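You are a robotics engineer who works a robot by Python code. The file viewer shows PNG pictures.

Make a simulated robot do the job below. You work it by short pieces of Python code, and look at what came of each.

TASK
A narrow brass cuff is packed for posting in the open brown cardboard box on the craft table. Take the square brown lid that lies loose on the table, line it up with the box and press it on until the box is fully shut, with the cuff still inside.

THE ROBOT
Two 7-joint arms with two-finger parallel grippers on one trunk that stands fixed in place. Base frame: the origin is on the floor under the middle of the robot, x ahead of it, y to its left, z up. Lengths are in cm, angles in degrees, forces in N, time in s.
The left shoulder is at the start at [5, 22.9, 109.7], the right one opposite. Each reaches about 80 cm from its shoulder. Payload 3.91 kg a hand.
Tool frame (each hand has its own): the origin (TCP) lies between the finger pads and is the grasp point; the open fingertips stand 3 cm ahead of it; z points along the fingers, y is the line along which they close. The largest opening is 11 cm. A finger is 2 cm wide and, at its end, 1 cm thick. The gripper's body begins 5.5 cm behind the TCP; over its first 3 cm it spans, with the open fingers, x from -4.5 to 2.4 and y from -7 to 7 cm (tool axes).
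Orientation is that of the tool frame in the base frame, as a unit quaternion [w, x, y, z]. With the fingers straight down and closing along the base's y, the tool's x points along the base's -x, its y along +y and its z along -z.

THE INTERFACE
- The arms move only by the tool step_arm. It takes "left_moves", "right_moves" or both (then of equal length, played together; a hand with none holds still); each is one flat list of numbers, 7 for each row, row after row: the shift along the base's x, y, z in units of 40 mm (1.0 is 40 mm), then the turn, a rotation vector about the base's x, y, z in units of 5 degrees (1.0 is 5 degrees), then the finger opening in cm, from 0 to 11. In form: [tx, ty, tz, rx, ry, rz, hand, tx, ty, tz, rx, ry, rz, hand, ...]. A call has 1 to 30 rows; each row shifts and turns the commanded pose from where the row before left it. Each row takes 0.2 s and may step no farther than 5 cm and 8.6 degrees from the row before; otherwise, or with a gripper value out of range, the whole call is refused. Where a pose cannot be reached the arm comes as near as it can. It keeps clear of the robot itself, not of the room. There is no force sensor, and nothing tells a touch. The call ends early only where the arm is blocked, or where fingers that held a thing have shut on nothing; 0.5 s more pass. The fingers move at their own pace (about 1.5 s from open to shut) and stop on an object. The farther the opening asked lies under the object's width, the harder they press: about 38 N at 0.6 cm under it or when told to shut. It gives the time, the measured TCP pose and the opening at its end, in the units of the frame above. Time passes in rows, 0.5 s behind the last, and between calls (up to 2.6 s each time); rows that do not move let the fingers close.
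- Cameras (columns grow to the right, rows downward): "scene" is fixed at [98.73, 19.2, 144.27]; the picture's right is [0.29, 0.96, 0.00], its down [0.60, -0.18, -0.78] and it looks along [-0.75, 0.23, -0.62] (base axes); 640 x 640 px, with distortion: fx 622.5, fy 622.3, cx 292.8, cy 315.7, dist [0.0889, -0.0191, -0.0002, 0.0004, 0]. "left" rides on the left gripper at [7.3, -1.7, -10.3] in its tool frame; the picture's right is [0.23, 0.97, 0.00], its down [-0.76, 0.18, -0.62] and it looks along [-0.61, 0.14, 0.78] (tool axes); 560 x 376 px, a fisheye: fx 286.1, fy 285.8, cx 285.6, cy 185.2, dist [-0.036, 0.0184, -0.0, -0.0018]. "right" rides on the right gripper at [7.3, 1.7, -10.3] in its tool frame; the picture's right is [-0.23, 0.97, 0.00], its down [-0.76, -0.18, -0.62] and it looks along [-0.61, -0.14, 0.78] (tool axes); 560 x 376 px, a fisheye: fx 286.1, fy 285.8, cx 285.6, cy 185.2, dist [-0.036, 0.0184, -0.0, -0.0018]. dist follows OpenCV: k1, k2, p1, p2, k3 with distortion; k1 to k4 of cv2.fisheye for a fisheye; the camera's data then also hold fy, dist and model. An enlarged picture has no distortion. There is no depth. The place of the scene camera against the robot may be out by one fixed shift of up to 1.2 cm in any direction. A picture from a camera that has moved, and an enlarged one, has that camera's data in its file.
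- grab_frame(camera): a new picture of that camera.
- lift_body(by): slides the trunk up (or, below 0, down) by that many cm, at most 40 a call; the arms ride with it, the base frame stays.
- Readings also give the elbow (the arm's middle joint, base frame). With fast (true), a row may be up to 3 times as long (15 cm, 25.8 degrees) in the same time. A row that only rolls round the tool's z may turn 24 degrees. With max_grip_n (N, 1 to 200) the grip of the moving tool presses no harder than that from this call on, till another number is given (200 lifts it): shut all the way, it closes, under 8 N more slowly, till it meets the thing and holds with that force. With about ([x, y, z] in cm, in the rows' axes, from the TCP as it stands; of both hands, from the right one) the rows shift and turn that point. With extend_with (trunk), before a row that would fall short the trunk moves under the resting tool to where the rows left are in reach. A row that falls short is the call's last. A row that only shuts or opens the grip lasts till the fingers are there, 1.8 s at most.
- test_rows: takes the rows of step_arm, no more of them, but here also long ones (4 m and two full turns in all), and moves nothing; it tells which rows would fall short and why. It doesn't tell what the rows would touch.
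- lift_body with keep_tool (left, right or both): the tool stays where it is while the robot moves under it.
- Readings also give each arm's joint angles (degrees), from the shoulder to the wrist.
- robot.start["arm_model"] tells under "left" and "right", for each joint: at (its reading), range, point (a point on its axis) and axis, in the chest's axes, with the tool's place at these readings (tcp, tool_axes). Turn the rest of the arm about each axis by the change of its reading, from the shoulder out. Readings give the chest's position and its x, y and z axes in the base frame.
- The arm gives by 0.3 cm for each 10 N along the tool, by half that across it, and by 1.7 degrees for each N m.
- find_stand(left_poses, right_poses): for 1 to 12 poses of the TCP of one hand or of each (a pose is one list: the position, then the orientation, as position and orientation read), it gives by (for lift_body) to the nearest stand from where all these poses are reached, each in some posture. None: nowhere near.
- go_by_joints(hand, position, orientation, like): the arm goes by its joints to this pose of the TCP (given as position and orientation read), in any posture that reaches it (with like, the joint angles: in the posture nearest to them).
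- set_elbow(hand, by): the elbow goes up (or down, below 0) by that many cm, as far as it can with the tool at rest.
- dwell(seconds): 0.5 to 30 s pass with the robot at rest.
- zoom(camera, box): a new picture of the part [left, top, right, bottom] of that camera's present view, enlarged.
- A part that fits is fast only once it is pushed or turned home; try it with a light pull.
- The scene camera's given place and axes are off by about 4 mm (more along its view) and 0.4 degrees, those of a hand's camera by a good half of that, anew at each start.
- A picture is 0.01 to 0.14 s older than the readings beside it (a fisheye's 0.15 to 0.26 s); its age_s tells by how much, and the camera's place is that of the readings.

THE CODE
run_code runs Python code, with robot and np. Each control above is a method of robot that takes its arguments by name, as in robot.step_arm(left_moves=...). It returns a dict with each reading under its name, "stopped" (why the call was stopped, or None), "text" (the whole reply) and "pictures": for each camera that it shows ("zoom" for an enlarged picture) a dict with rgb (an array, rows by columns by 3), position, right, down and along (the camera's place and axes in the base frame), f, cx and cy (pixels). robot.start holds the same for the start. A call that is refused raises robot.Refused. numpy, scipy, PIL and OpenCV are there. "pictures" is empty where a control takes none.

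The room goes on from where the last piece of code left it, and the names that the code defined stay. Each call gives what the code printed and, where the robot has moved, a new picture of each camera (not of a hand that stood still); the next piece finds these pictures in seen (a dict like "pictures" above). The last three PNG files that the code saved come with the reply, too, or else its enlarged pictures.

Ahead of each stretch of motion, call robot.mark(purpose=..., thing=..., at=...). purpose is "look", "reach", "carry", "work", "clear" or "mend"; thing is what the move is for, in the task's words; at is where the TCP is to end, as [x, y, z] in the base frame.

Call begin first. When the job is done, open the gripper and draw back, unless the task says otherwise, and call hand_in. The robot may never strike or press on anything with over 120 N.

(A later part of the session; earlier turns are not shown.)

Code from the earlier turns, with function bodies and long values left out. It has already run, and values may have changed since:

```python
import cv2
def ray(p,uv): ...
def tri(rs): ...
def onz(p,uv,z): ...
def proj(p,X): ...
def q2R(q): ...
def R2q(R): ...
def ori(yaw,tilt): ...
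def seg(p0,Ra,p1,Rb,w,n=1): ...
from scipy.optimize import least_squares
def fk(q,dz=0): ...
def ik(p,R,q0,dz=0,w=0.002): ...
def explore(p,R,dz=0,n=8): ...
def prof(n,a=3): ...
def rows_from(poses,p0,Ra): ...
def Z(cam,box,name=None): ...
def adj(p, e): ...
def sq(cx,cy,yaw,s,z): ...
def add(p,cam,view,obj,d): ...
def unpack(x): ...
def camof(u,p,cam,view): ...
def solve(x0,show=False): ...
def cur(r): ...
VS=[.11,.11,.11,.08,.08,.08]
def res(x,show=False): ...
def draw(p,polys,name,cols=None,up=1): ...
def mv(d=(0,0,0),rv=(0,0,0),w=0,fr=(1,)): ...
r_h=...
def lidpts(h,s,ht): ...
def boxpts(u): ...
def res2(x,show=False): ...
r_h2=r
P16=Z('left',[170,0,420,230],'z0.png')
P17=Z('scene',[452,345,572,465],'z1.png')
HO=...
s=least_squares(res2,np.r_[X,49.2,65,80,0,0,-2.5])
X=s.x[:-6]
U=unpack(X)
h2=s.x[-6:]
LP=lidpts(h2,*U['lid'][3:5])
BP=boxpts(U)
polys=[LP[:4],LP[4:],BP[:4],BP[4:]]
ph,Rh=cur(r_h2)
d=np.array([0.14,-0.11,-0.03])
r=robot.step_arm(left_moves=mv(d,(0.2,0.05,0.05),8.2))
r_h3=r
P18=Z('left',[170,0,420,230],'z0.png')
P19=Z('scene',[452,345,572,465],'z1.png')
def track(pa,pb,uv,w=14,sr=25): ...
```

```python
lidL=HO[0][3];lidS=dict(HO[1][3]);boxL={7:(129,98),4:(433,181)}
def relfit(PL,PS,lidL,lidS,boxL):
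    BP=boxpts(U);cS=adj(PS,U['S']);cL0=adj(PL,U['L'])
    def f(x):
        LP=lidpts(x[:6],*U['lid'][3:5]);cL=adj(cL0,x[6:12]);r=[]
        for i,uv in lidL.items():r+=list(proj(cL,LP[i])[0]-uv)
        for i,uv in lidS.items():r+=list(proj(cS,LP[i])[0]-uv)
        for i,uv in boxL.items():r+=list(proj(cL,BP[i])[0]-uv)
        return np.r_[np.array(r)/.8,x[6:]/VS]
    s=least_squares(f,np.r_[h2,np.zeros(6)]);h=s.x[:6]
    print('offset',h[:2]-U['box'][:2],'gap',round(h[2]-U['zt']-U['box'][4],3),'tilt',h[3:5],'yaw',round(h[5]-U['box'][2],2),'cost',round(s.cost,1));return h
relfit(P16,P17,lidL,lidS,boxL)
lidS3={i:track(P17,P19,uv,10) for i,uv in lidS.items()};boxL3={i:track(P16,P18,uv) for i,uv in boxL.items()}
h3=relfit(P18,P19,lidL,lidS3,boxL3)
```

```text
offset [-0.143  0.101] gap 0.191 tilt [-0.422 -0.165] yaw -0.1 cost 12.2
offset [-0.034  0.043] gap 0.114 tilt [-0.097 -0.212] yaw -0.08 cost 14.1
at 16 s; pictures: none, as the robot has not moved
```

```python
ph,Rh=cur(r_h3)
d=np.array([0.04,-0.04,-0.65])
robot.mark(purpose='carry',thing='square brown lid',at=[float(x) for x in ph+d])
r=robot.step_arm(left_moves=mv((0.04,-0.04,-0.15),w=8.2)+mv((0,0,-0.5),w=8.2,fr=(.5,1)));print(r['text']);r_h4=r
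P20=Z('left',[170,0,420,230],'z0.png')
P21=Z('scene',[452,345,572,465],'z1.png')
def check(PL0,PS0,PL,PS,lidL,lidS,boxL,sr=40):
    a={i:track(PL0,PL,uv) for i,uv in lidL.items()}
    b={i:track(PS0,PS,uv,10,sr) for i,uv in lidS.items()}
    c={i:track(PL0,PL,uv) for i,uv in boxL.items()}
    print('lid in hand',[a[i]-lidL[i] for i in a]);print('lid in scene',[b[i]-lidS[i] for i in b])
    print('box in scene',[track(P17,PS,uv,10,sr)-uv for uv in [(54,340),(208,584),(513,519)]]);print('box in hand',c)
    relfit(PL,PS,a,b,c);return a,b,c
st4=check(P18,P19,P20,P21,lidL,lidS3,boxL3)
```

```text
clock: 16.7
left_position: [49.19, 64.68, 82.21]
left_orientation: [0.103, -0.686, 0.714, 0.095]
left_width: 9.22
left_joint angles: [-62.5, 123.5, 32.9, 49.0, -71.7, 70.7, -107.1]
left_elbow: [21.87, 48.19, 106.37]
right_position: [34.57, 6.47, 90.88]
right_orientation: [-0.001, 0.0, 1.0, 0.001]
right_width: 10.97
right_joint angles: [100.8, 4.6, -82.1, 98.5, -78.0, 96.9, -84.6]
right_elbow: [35.52, -23.57, 105.68]
left joints allow a turn about the tool's z of: [60.0, -290.0]
trunk travel left (down, up): [-21.7, 28.6]
chest position: [-0.01, -0.1, 99.72]
chest axes: [[1.0, 0.0, 0.0], [0.0, 1.0, -0.0001], [0.0, 0.0001, 1.0]]
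lid in hand [array([-0.035,  0.069]), array([-0.035,  0.033]), array([ 0.817, -0.229]), array([ 0.011, -0.004]), array([-0.12,  0.  ]), array([-0.009, -0.024])]
lid in scene [array([-4.43 , 18.049]), array([-6.225, 17.319]), array([-6.101, 16.708]), array([-4.095, 18.004]), array([-6.179, 16.526])]
box in scene [array([-0.011, -0.017]), array([-0.026,  0.052]), array([-0.014,  0.039])]
box in hand {7: array([131.524, 114.036]), 4: array([441.927, 198.135])}
offset [ 0.049 -0.019] gap -0.435 tilt [-0.073 -0.523] yaw -0.13 cost 10.2
at 17 s; pictures: scene, left, z0.png, z1.png
```

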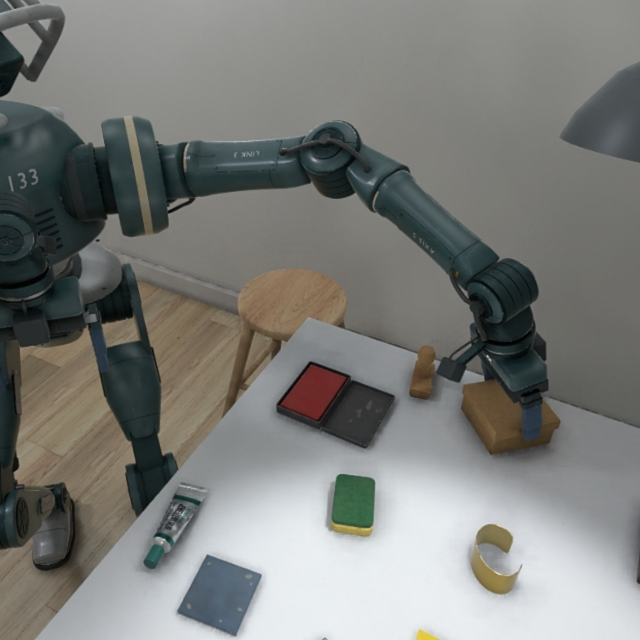

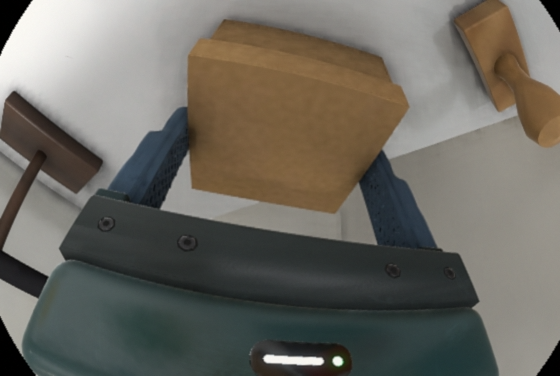

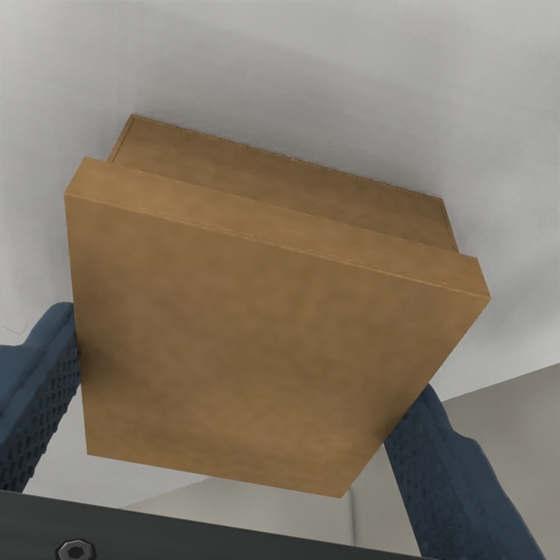

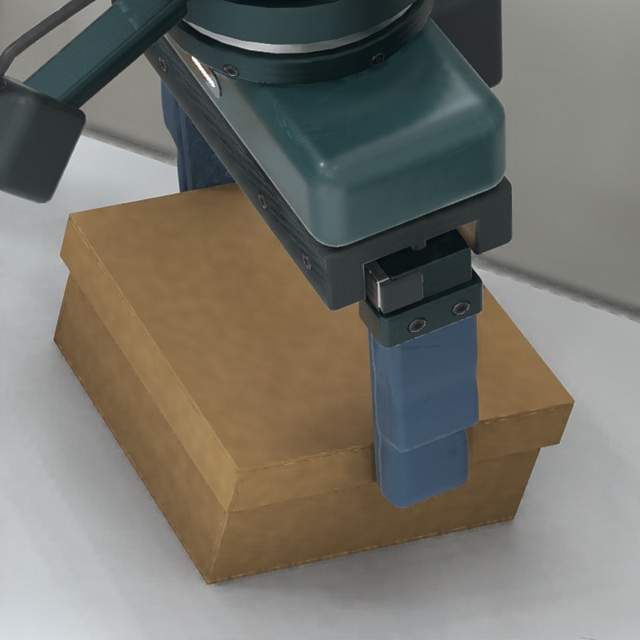

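```python
ph,Rh=cur(r_h4)
d=np.array([-0.02,0.02,-1.45])
robot.mark(purpose='work',thing='square brown lid',at=[float(x) for x in ph+d])
r=robot.step_arm(left_moves=mv(d,(0,0.3,0.05),8.2,prof(5,2))+mv(w=8.2));print(r['text']);r_h5=r
P22=Z('left',[170,0,420,230],'z0.png')
P23=Z('scene',[452,345,572,465],'z1.png')
st5=check(P20,P21,P22,P23,*st4)
```

```text
clock: 17.9
left_position: [49.29, 64.7, 81.42]
left_orientation: [0.099, -0.687, 0.714, 0.095]
left_width: 9.22
left_joint angles: [-62.7, 125.4, 27.5, 48.1, -66.2, 68.0, -108.2]
left_elbow: [22.54, 47.67, 106.72]
right_position: [34.53, 6.41, 90.9]
right_orientation: [0.0, 0.0, 1.0, 0.002]
right_width: 10.97
right_joint angles: [100.9, 4.6, -82.1, 98.4, -77.9, 96.9, -84.6]
right_elbow: [35.52, -23.57, 105.68]
left joints allow a turn about the tool's z of: [60.0, -290.0]
trunk travel left (down, up): [-21.7, 28.6]
chest position: [-0.06, -0.16, 99.69]
chest axes: [[1.0, 0.0, 0.0007], [0.0, 1.0, 0.0009], [-0.0007, -0.0009, 1.0]]
lid in hand [array([0.074, 0.099]), array([ 0.009, -0.049]), array([-0.53 ,  0.136]), array([ 0.009, -0.016]), array([0.108, 0.074]), array([0.012, 0.059])]
lid in scene [array([-6.136, 26.353]), array([-8.052, 28.081]), array([-10.819,  28.127]), array([-6.194, 26.587]), array([-10.422,  27.023])]
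box in scene [array([-0.357,  1.837]), array([-0.775,  1.799]), array([0.037, 1.491])]
box in hand {7: array([119.552, 129.842]), 4: array([446.74 , 217.085])}
offset [0.001 0.02 ] gap -1.51 tilt [-0.143 -0.331] yaw -0.08 cost 9.7
at 18 s; pictures: scene, left, z0.png, z1.png
```

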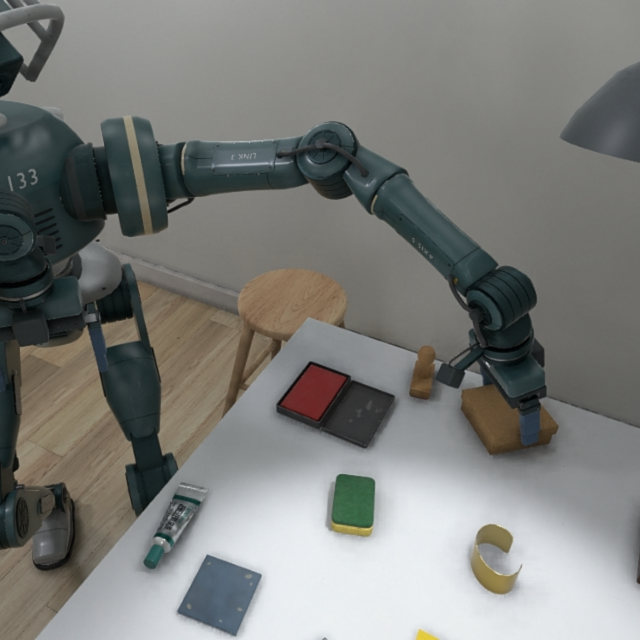

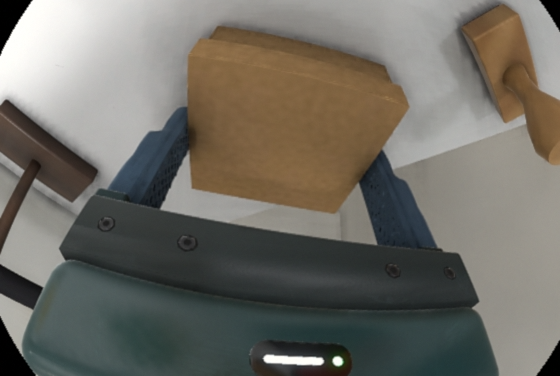

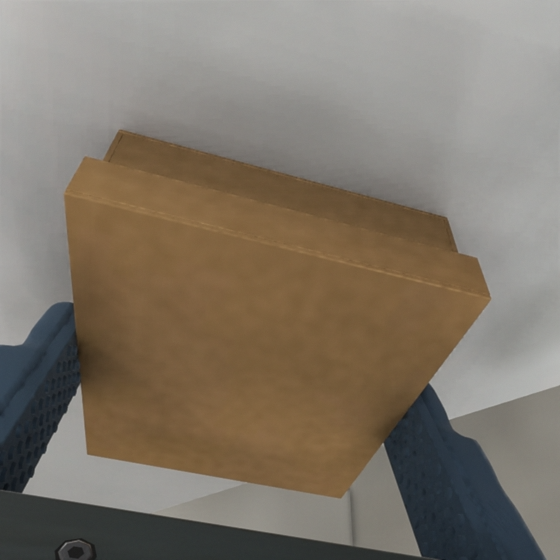

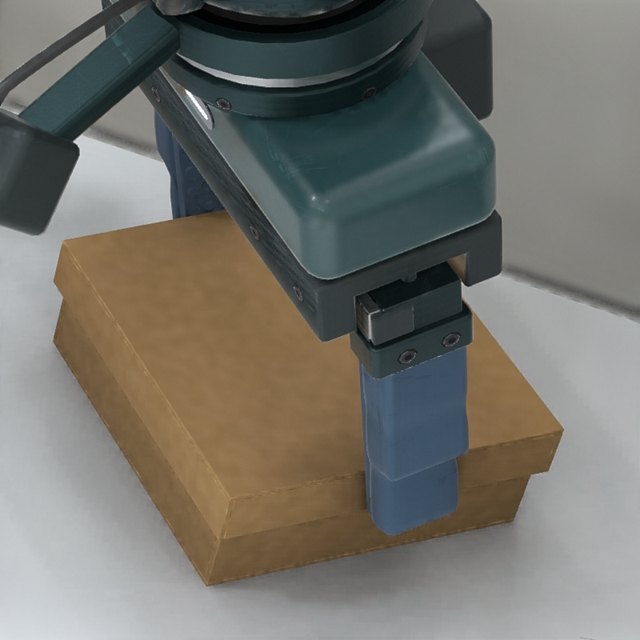

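```python
ph,Rh=cur(r_h5)
d=np.array([0,0,1.2])
robot.mark(purpose='work',thing='square brown lid',at=[float(x) for x in ph+[0,0,.7]])
r=robot.step_arm(left_moves=mv(d,w=8.2,fr=prof(3,2)));print(r['text']);r_h6=r
P24=Z('left',[170,0,420,230],'z0.png')
P25=Z('scene',[452,345,572,465],'z1.png')
st6=check(P22,P23,P24,P25,*st5)
```

```text
clock: 18.9
left_position: [49.3, 64.86, 81.94]
left_orientation: [0.1, -0.687, 0.714, 0.094]
left_width: 9.22
left_joint angles: [-61.5, 125.4, 27.2, 48.1, -66.4, 68.8, -108.4]
left_elbow: [22.32, 47.53, 107.06]
right_position: [34.58, 6.47, 90.89]
right_orientation: [-0.001, 0.0, 1.0, 0.001]
right_width: 10.97
right_joint angles: [100.9, 4.6, -82.1, 98.4, -77.9, 96.9, -84.6]
right_elbow: [35.7, -23.37, 105.62]
left joints allow a turn about the tool's z of: [60.0, -290.0]
trunk travel left (down, up): [-21.7, 28.6]
chest position: [-0.01, -0.1, 99.68]
chest axes: [[1.0, 0.0, 0.0], [0.0, 1.0, 0.0], [0.0, 0.0, 1.0]]
lid in hand [array([-0.102, -0.09 ]), array([-0.054,  0.018]), array([ 0.285, -0.02 ]), array([-0.012, -0.006]), array([-0.103, -0.087]), array([-0.017, -0.017])]
lid in scene [array([  8.854, -20.199]), array([ 10.73, -20.56]), array([ 11.928, -20.699]), array([  8.931, -19.95 ]), array([ 11.591, -20.377])]
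box in scene [array([  8.318, -17.889]), array([32.028,  2.332]), array([ 11.005, -18.246])]
box in hand {7: array([119.36 , 129.793]), 4: array([446.475, 217.329])}
offset [0.054 0.021] gap -0.768 tilt [ 0.073 -0.367] yaw -0.08 cost 284.5
at 19 s; pictures: scene, left, z0.png, z1.png
```

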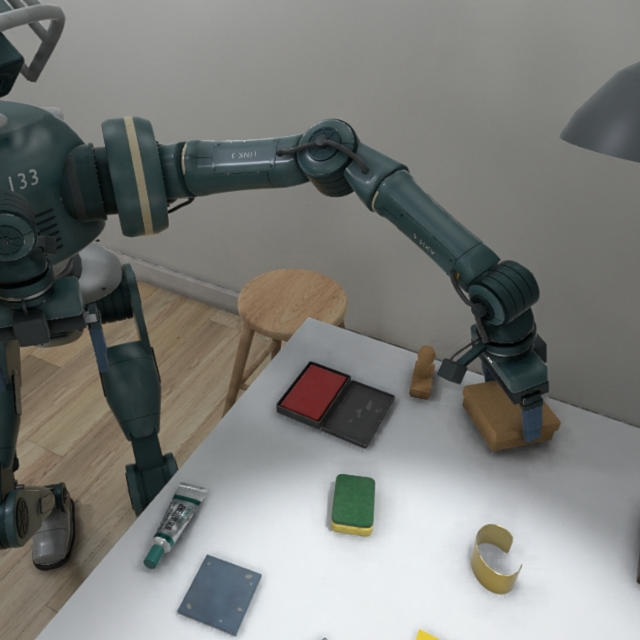

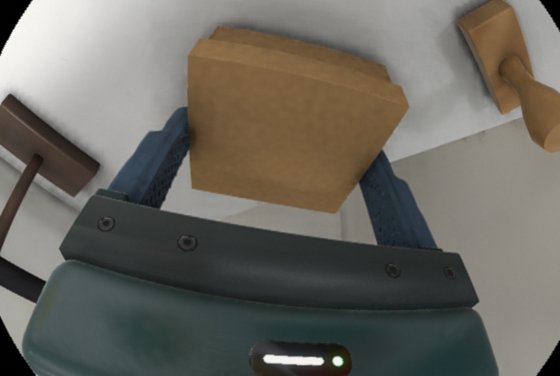

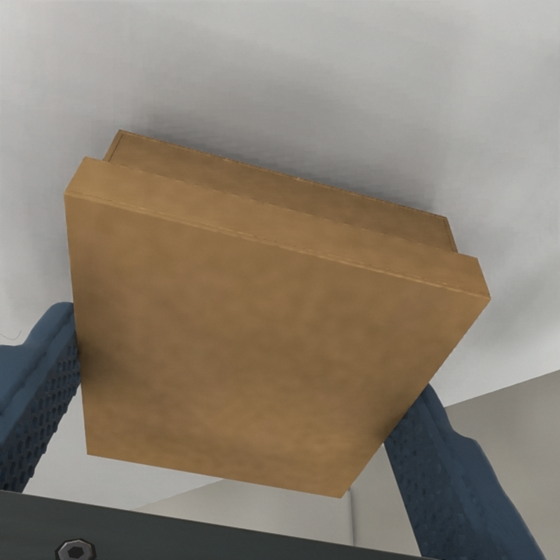

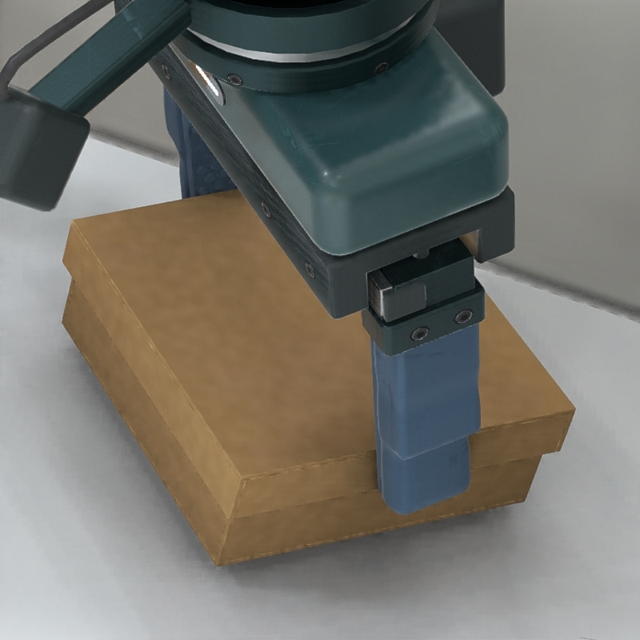

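```python
ph,Rh=cur(r_h6)
robot.mark(purpose='carry',thing='shut brown cardboard box',at=[float(x) for x in ph+[0,0,-.8]])
r=robot.step_arm(left_moves=mv((0,0,-0.85),w=8.2,fr=(.45,.8,1)));print(r['left_position'],r['stopped'])
ph,Rh=cur(r)
E=ph+[-0.3,-6,10]
robot.mark(purpose='clear',thing='square brown lid',at=[float(x) for x in E])
c1=ph+[0,0,7]
poses=[(ph,Rh,11)]+[((1-s)**2*ph+2*s*(1-s)*c1+s*s*E,Rh,11) for s in prof(8,3)]
r=robot.step_arm(left_moves=rows_from(poses,ph,Rh));print(r['text']);r_e=r
P26=Z('scene',[452,345,572,465],'z0.png')
P27=Z('left',[200,0,380,160],'z1.png')
b=U['box'];LP=lidpts(np.array([b[0],b[1],U['zt']+b[4]-1.42,0,0,b[2]]),*U['lid'][3:5]);BP=boxpts(U)
draw(adj(P26,U['S']),[LP[:4],LP[4:],BP[4:]],'z2.png',up=2)
```

```text
[49.24, 64.74, 81.32] None
clock: 22.4
left_position: [48.79, 58.58, 91.4]
left_orientation: [0.1, -0.687, 0.714, 0.095]
left_width: 11.03
left_joint angles: [-41.9, 127.2, 22.5, 63.1, -70.2, 78.8, -98.4]
left_elbow: [19.22, 46.98, 112.96]
right_position: [34.57, 6.46, 90.88]
right_orientation: [-0.001, 0.0, 1.0, 0.001]
right_width: 10.97
right_joint angles: [100.9, 4.6, -82.1, 98.4, -77.9, 96.9, -84.6]
right_elbow: [35.57, -23.32, 105.88]
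left joints allow a turn about the tool's z of: [70.0, -280.0]
trunk travel left (down, up): [-21.7, 28.6]
chest position: [-0.01, -0.11, 99.68]
chest axes: [[1.0, 0.0, 0.0], [0.0, 1.0, 0.0001], [0.0, -0.0001, 1.0]]
at 22 s; pictures: scene, left, z0.png, z1.png, z2.png
```

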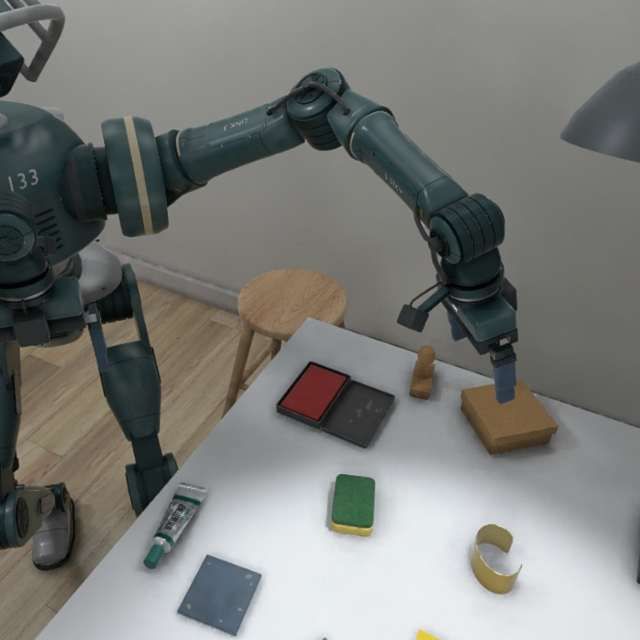

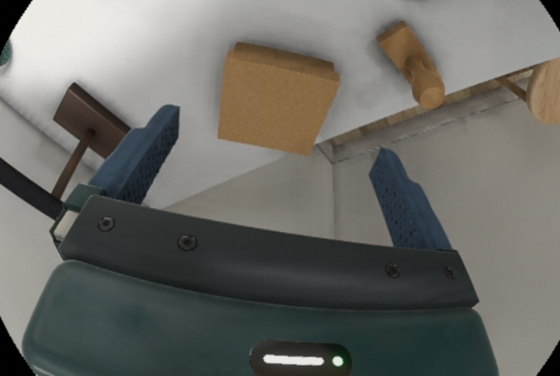

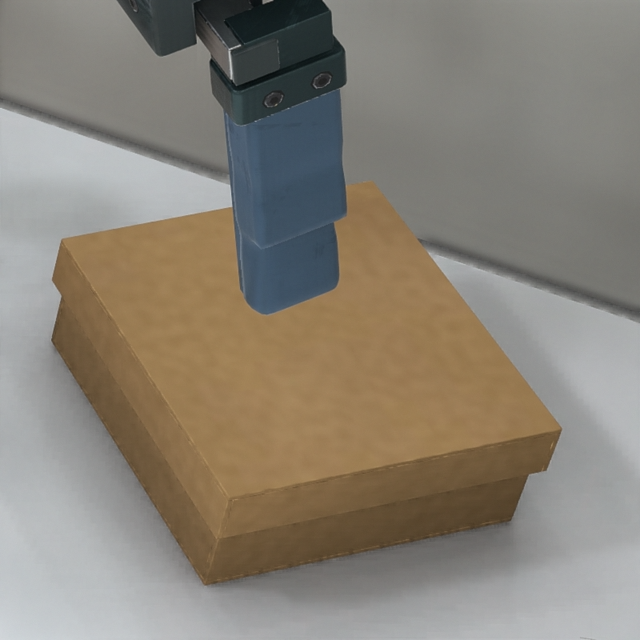

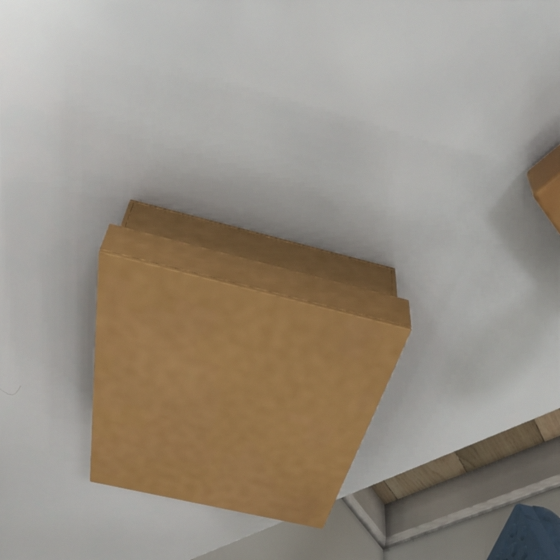

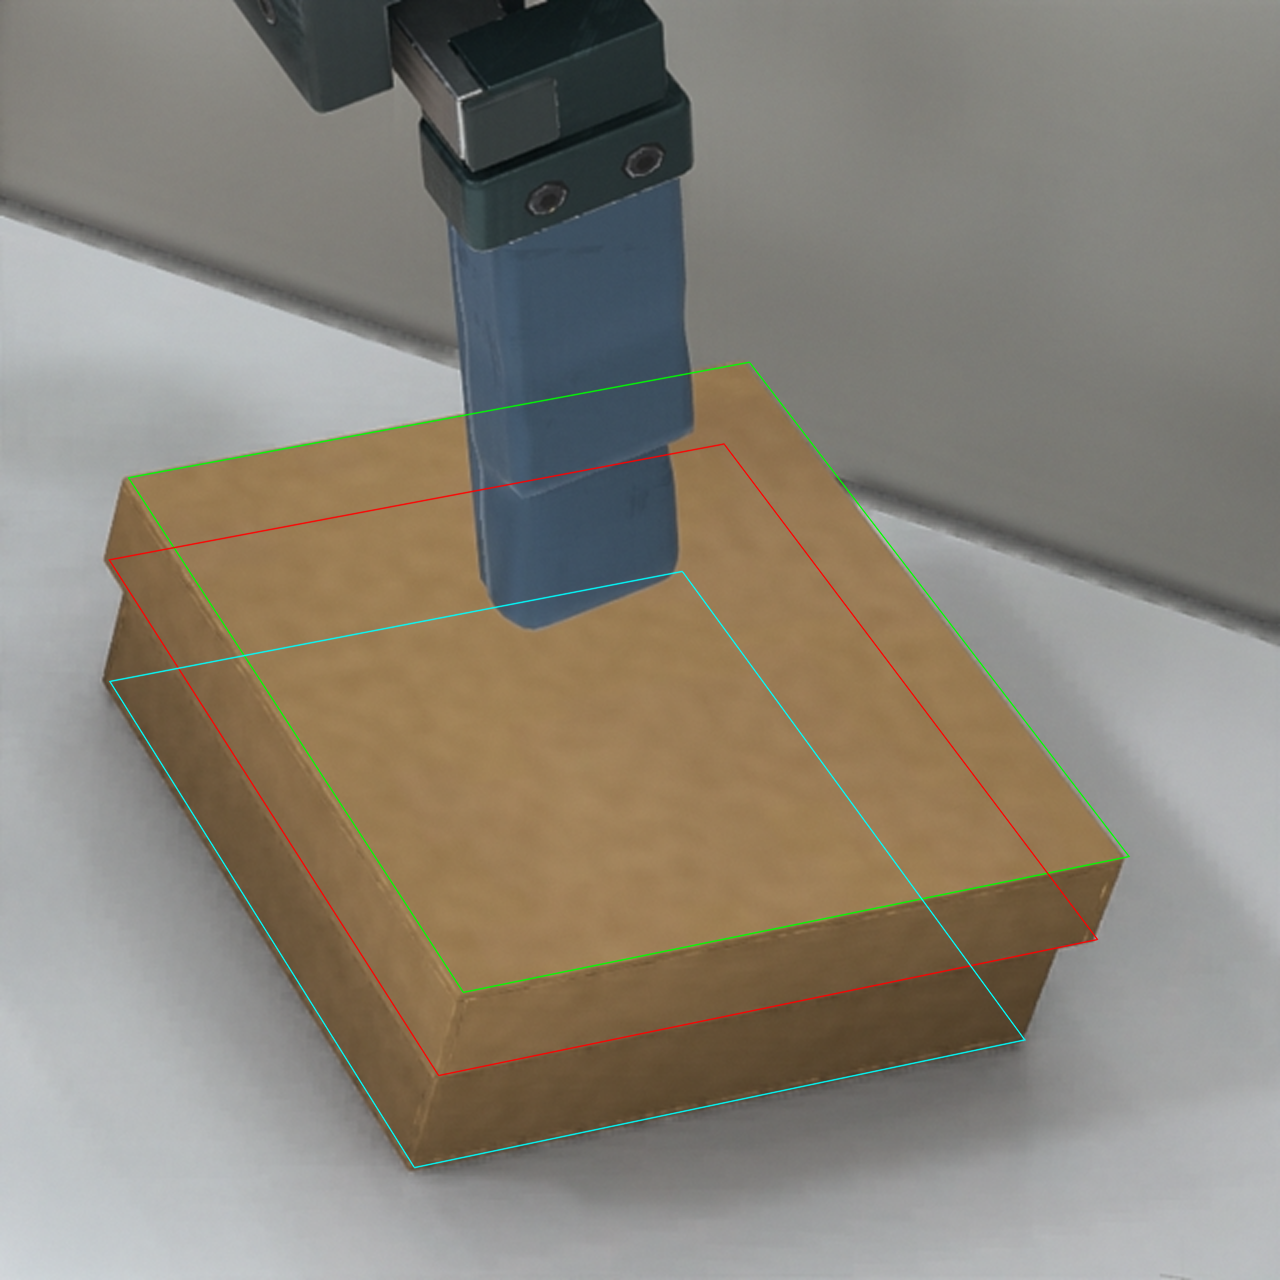

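Request:
hand_in()

```text
Handed in.
```

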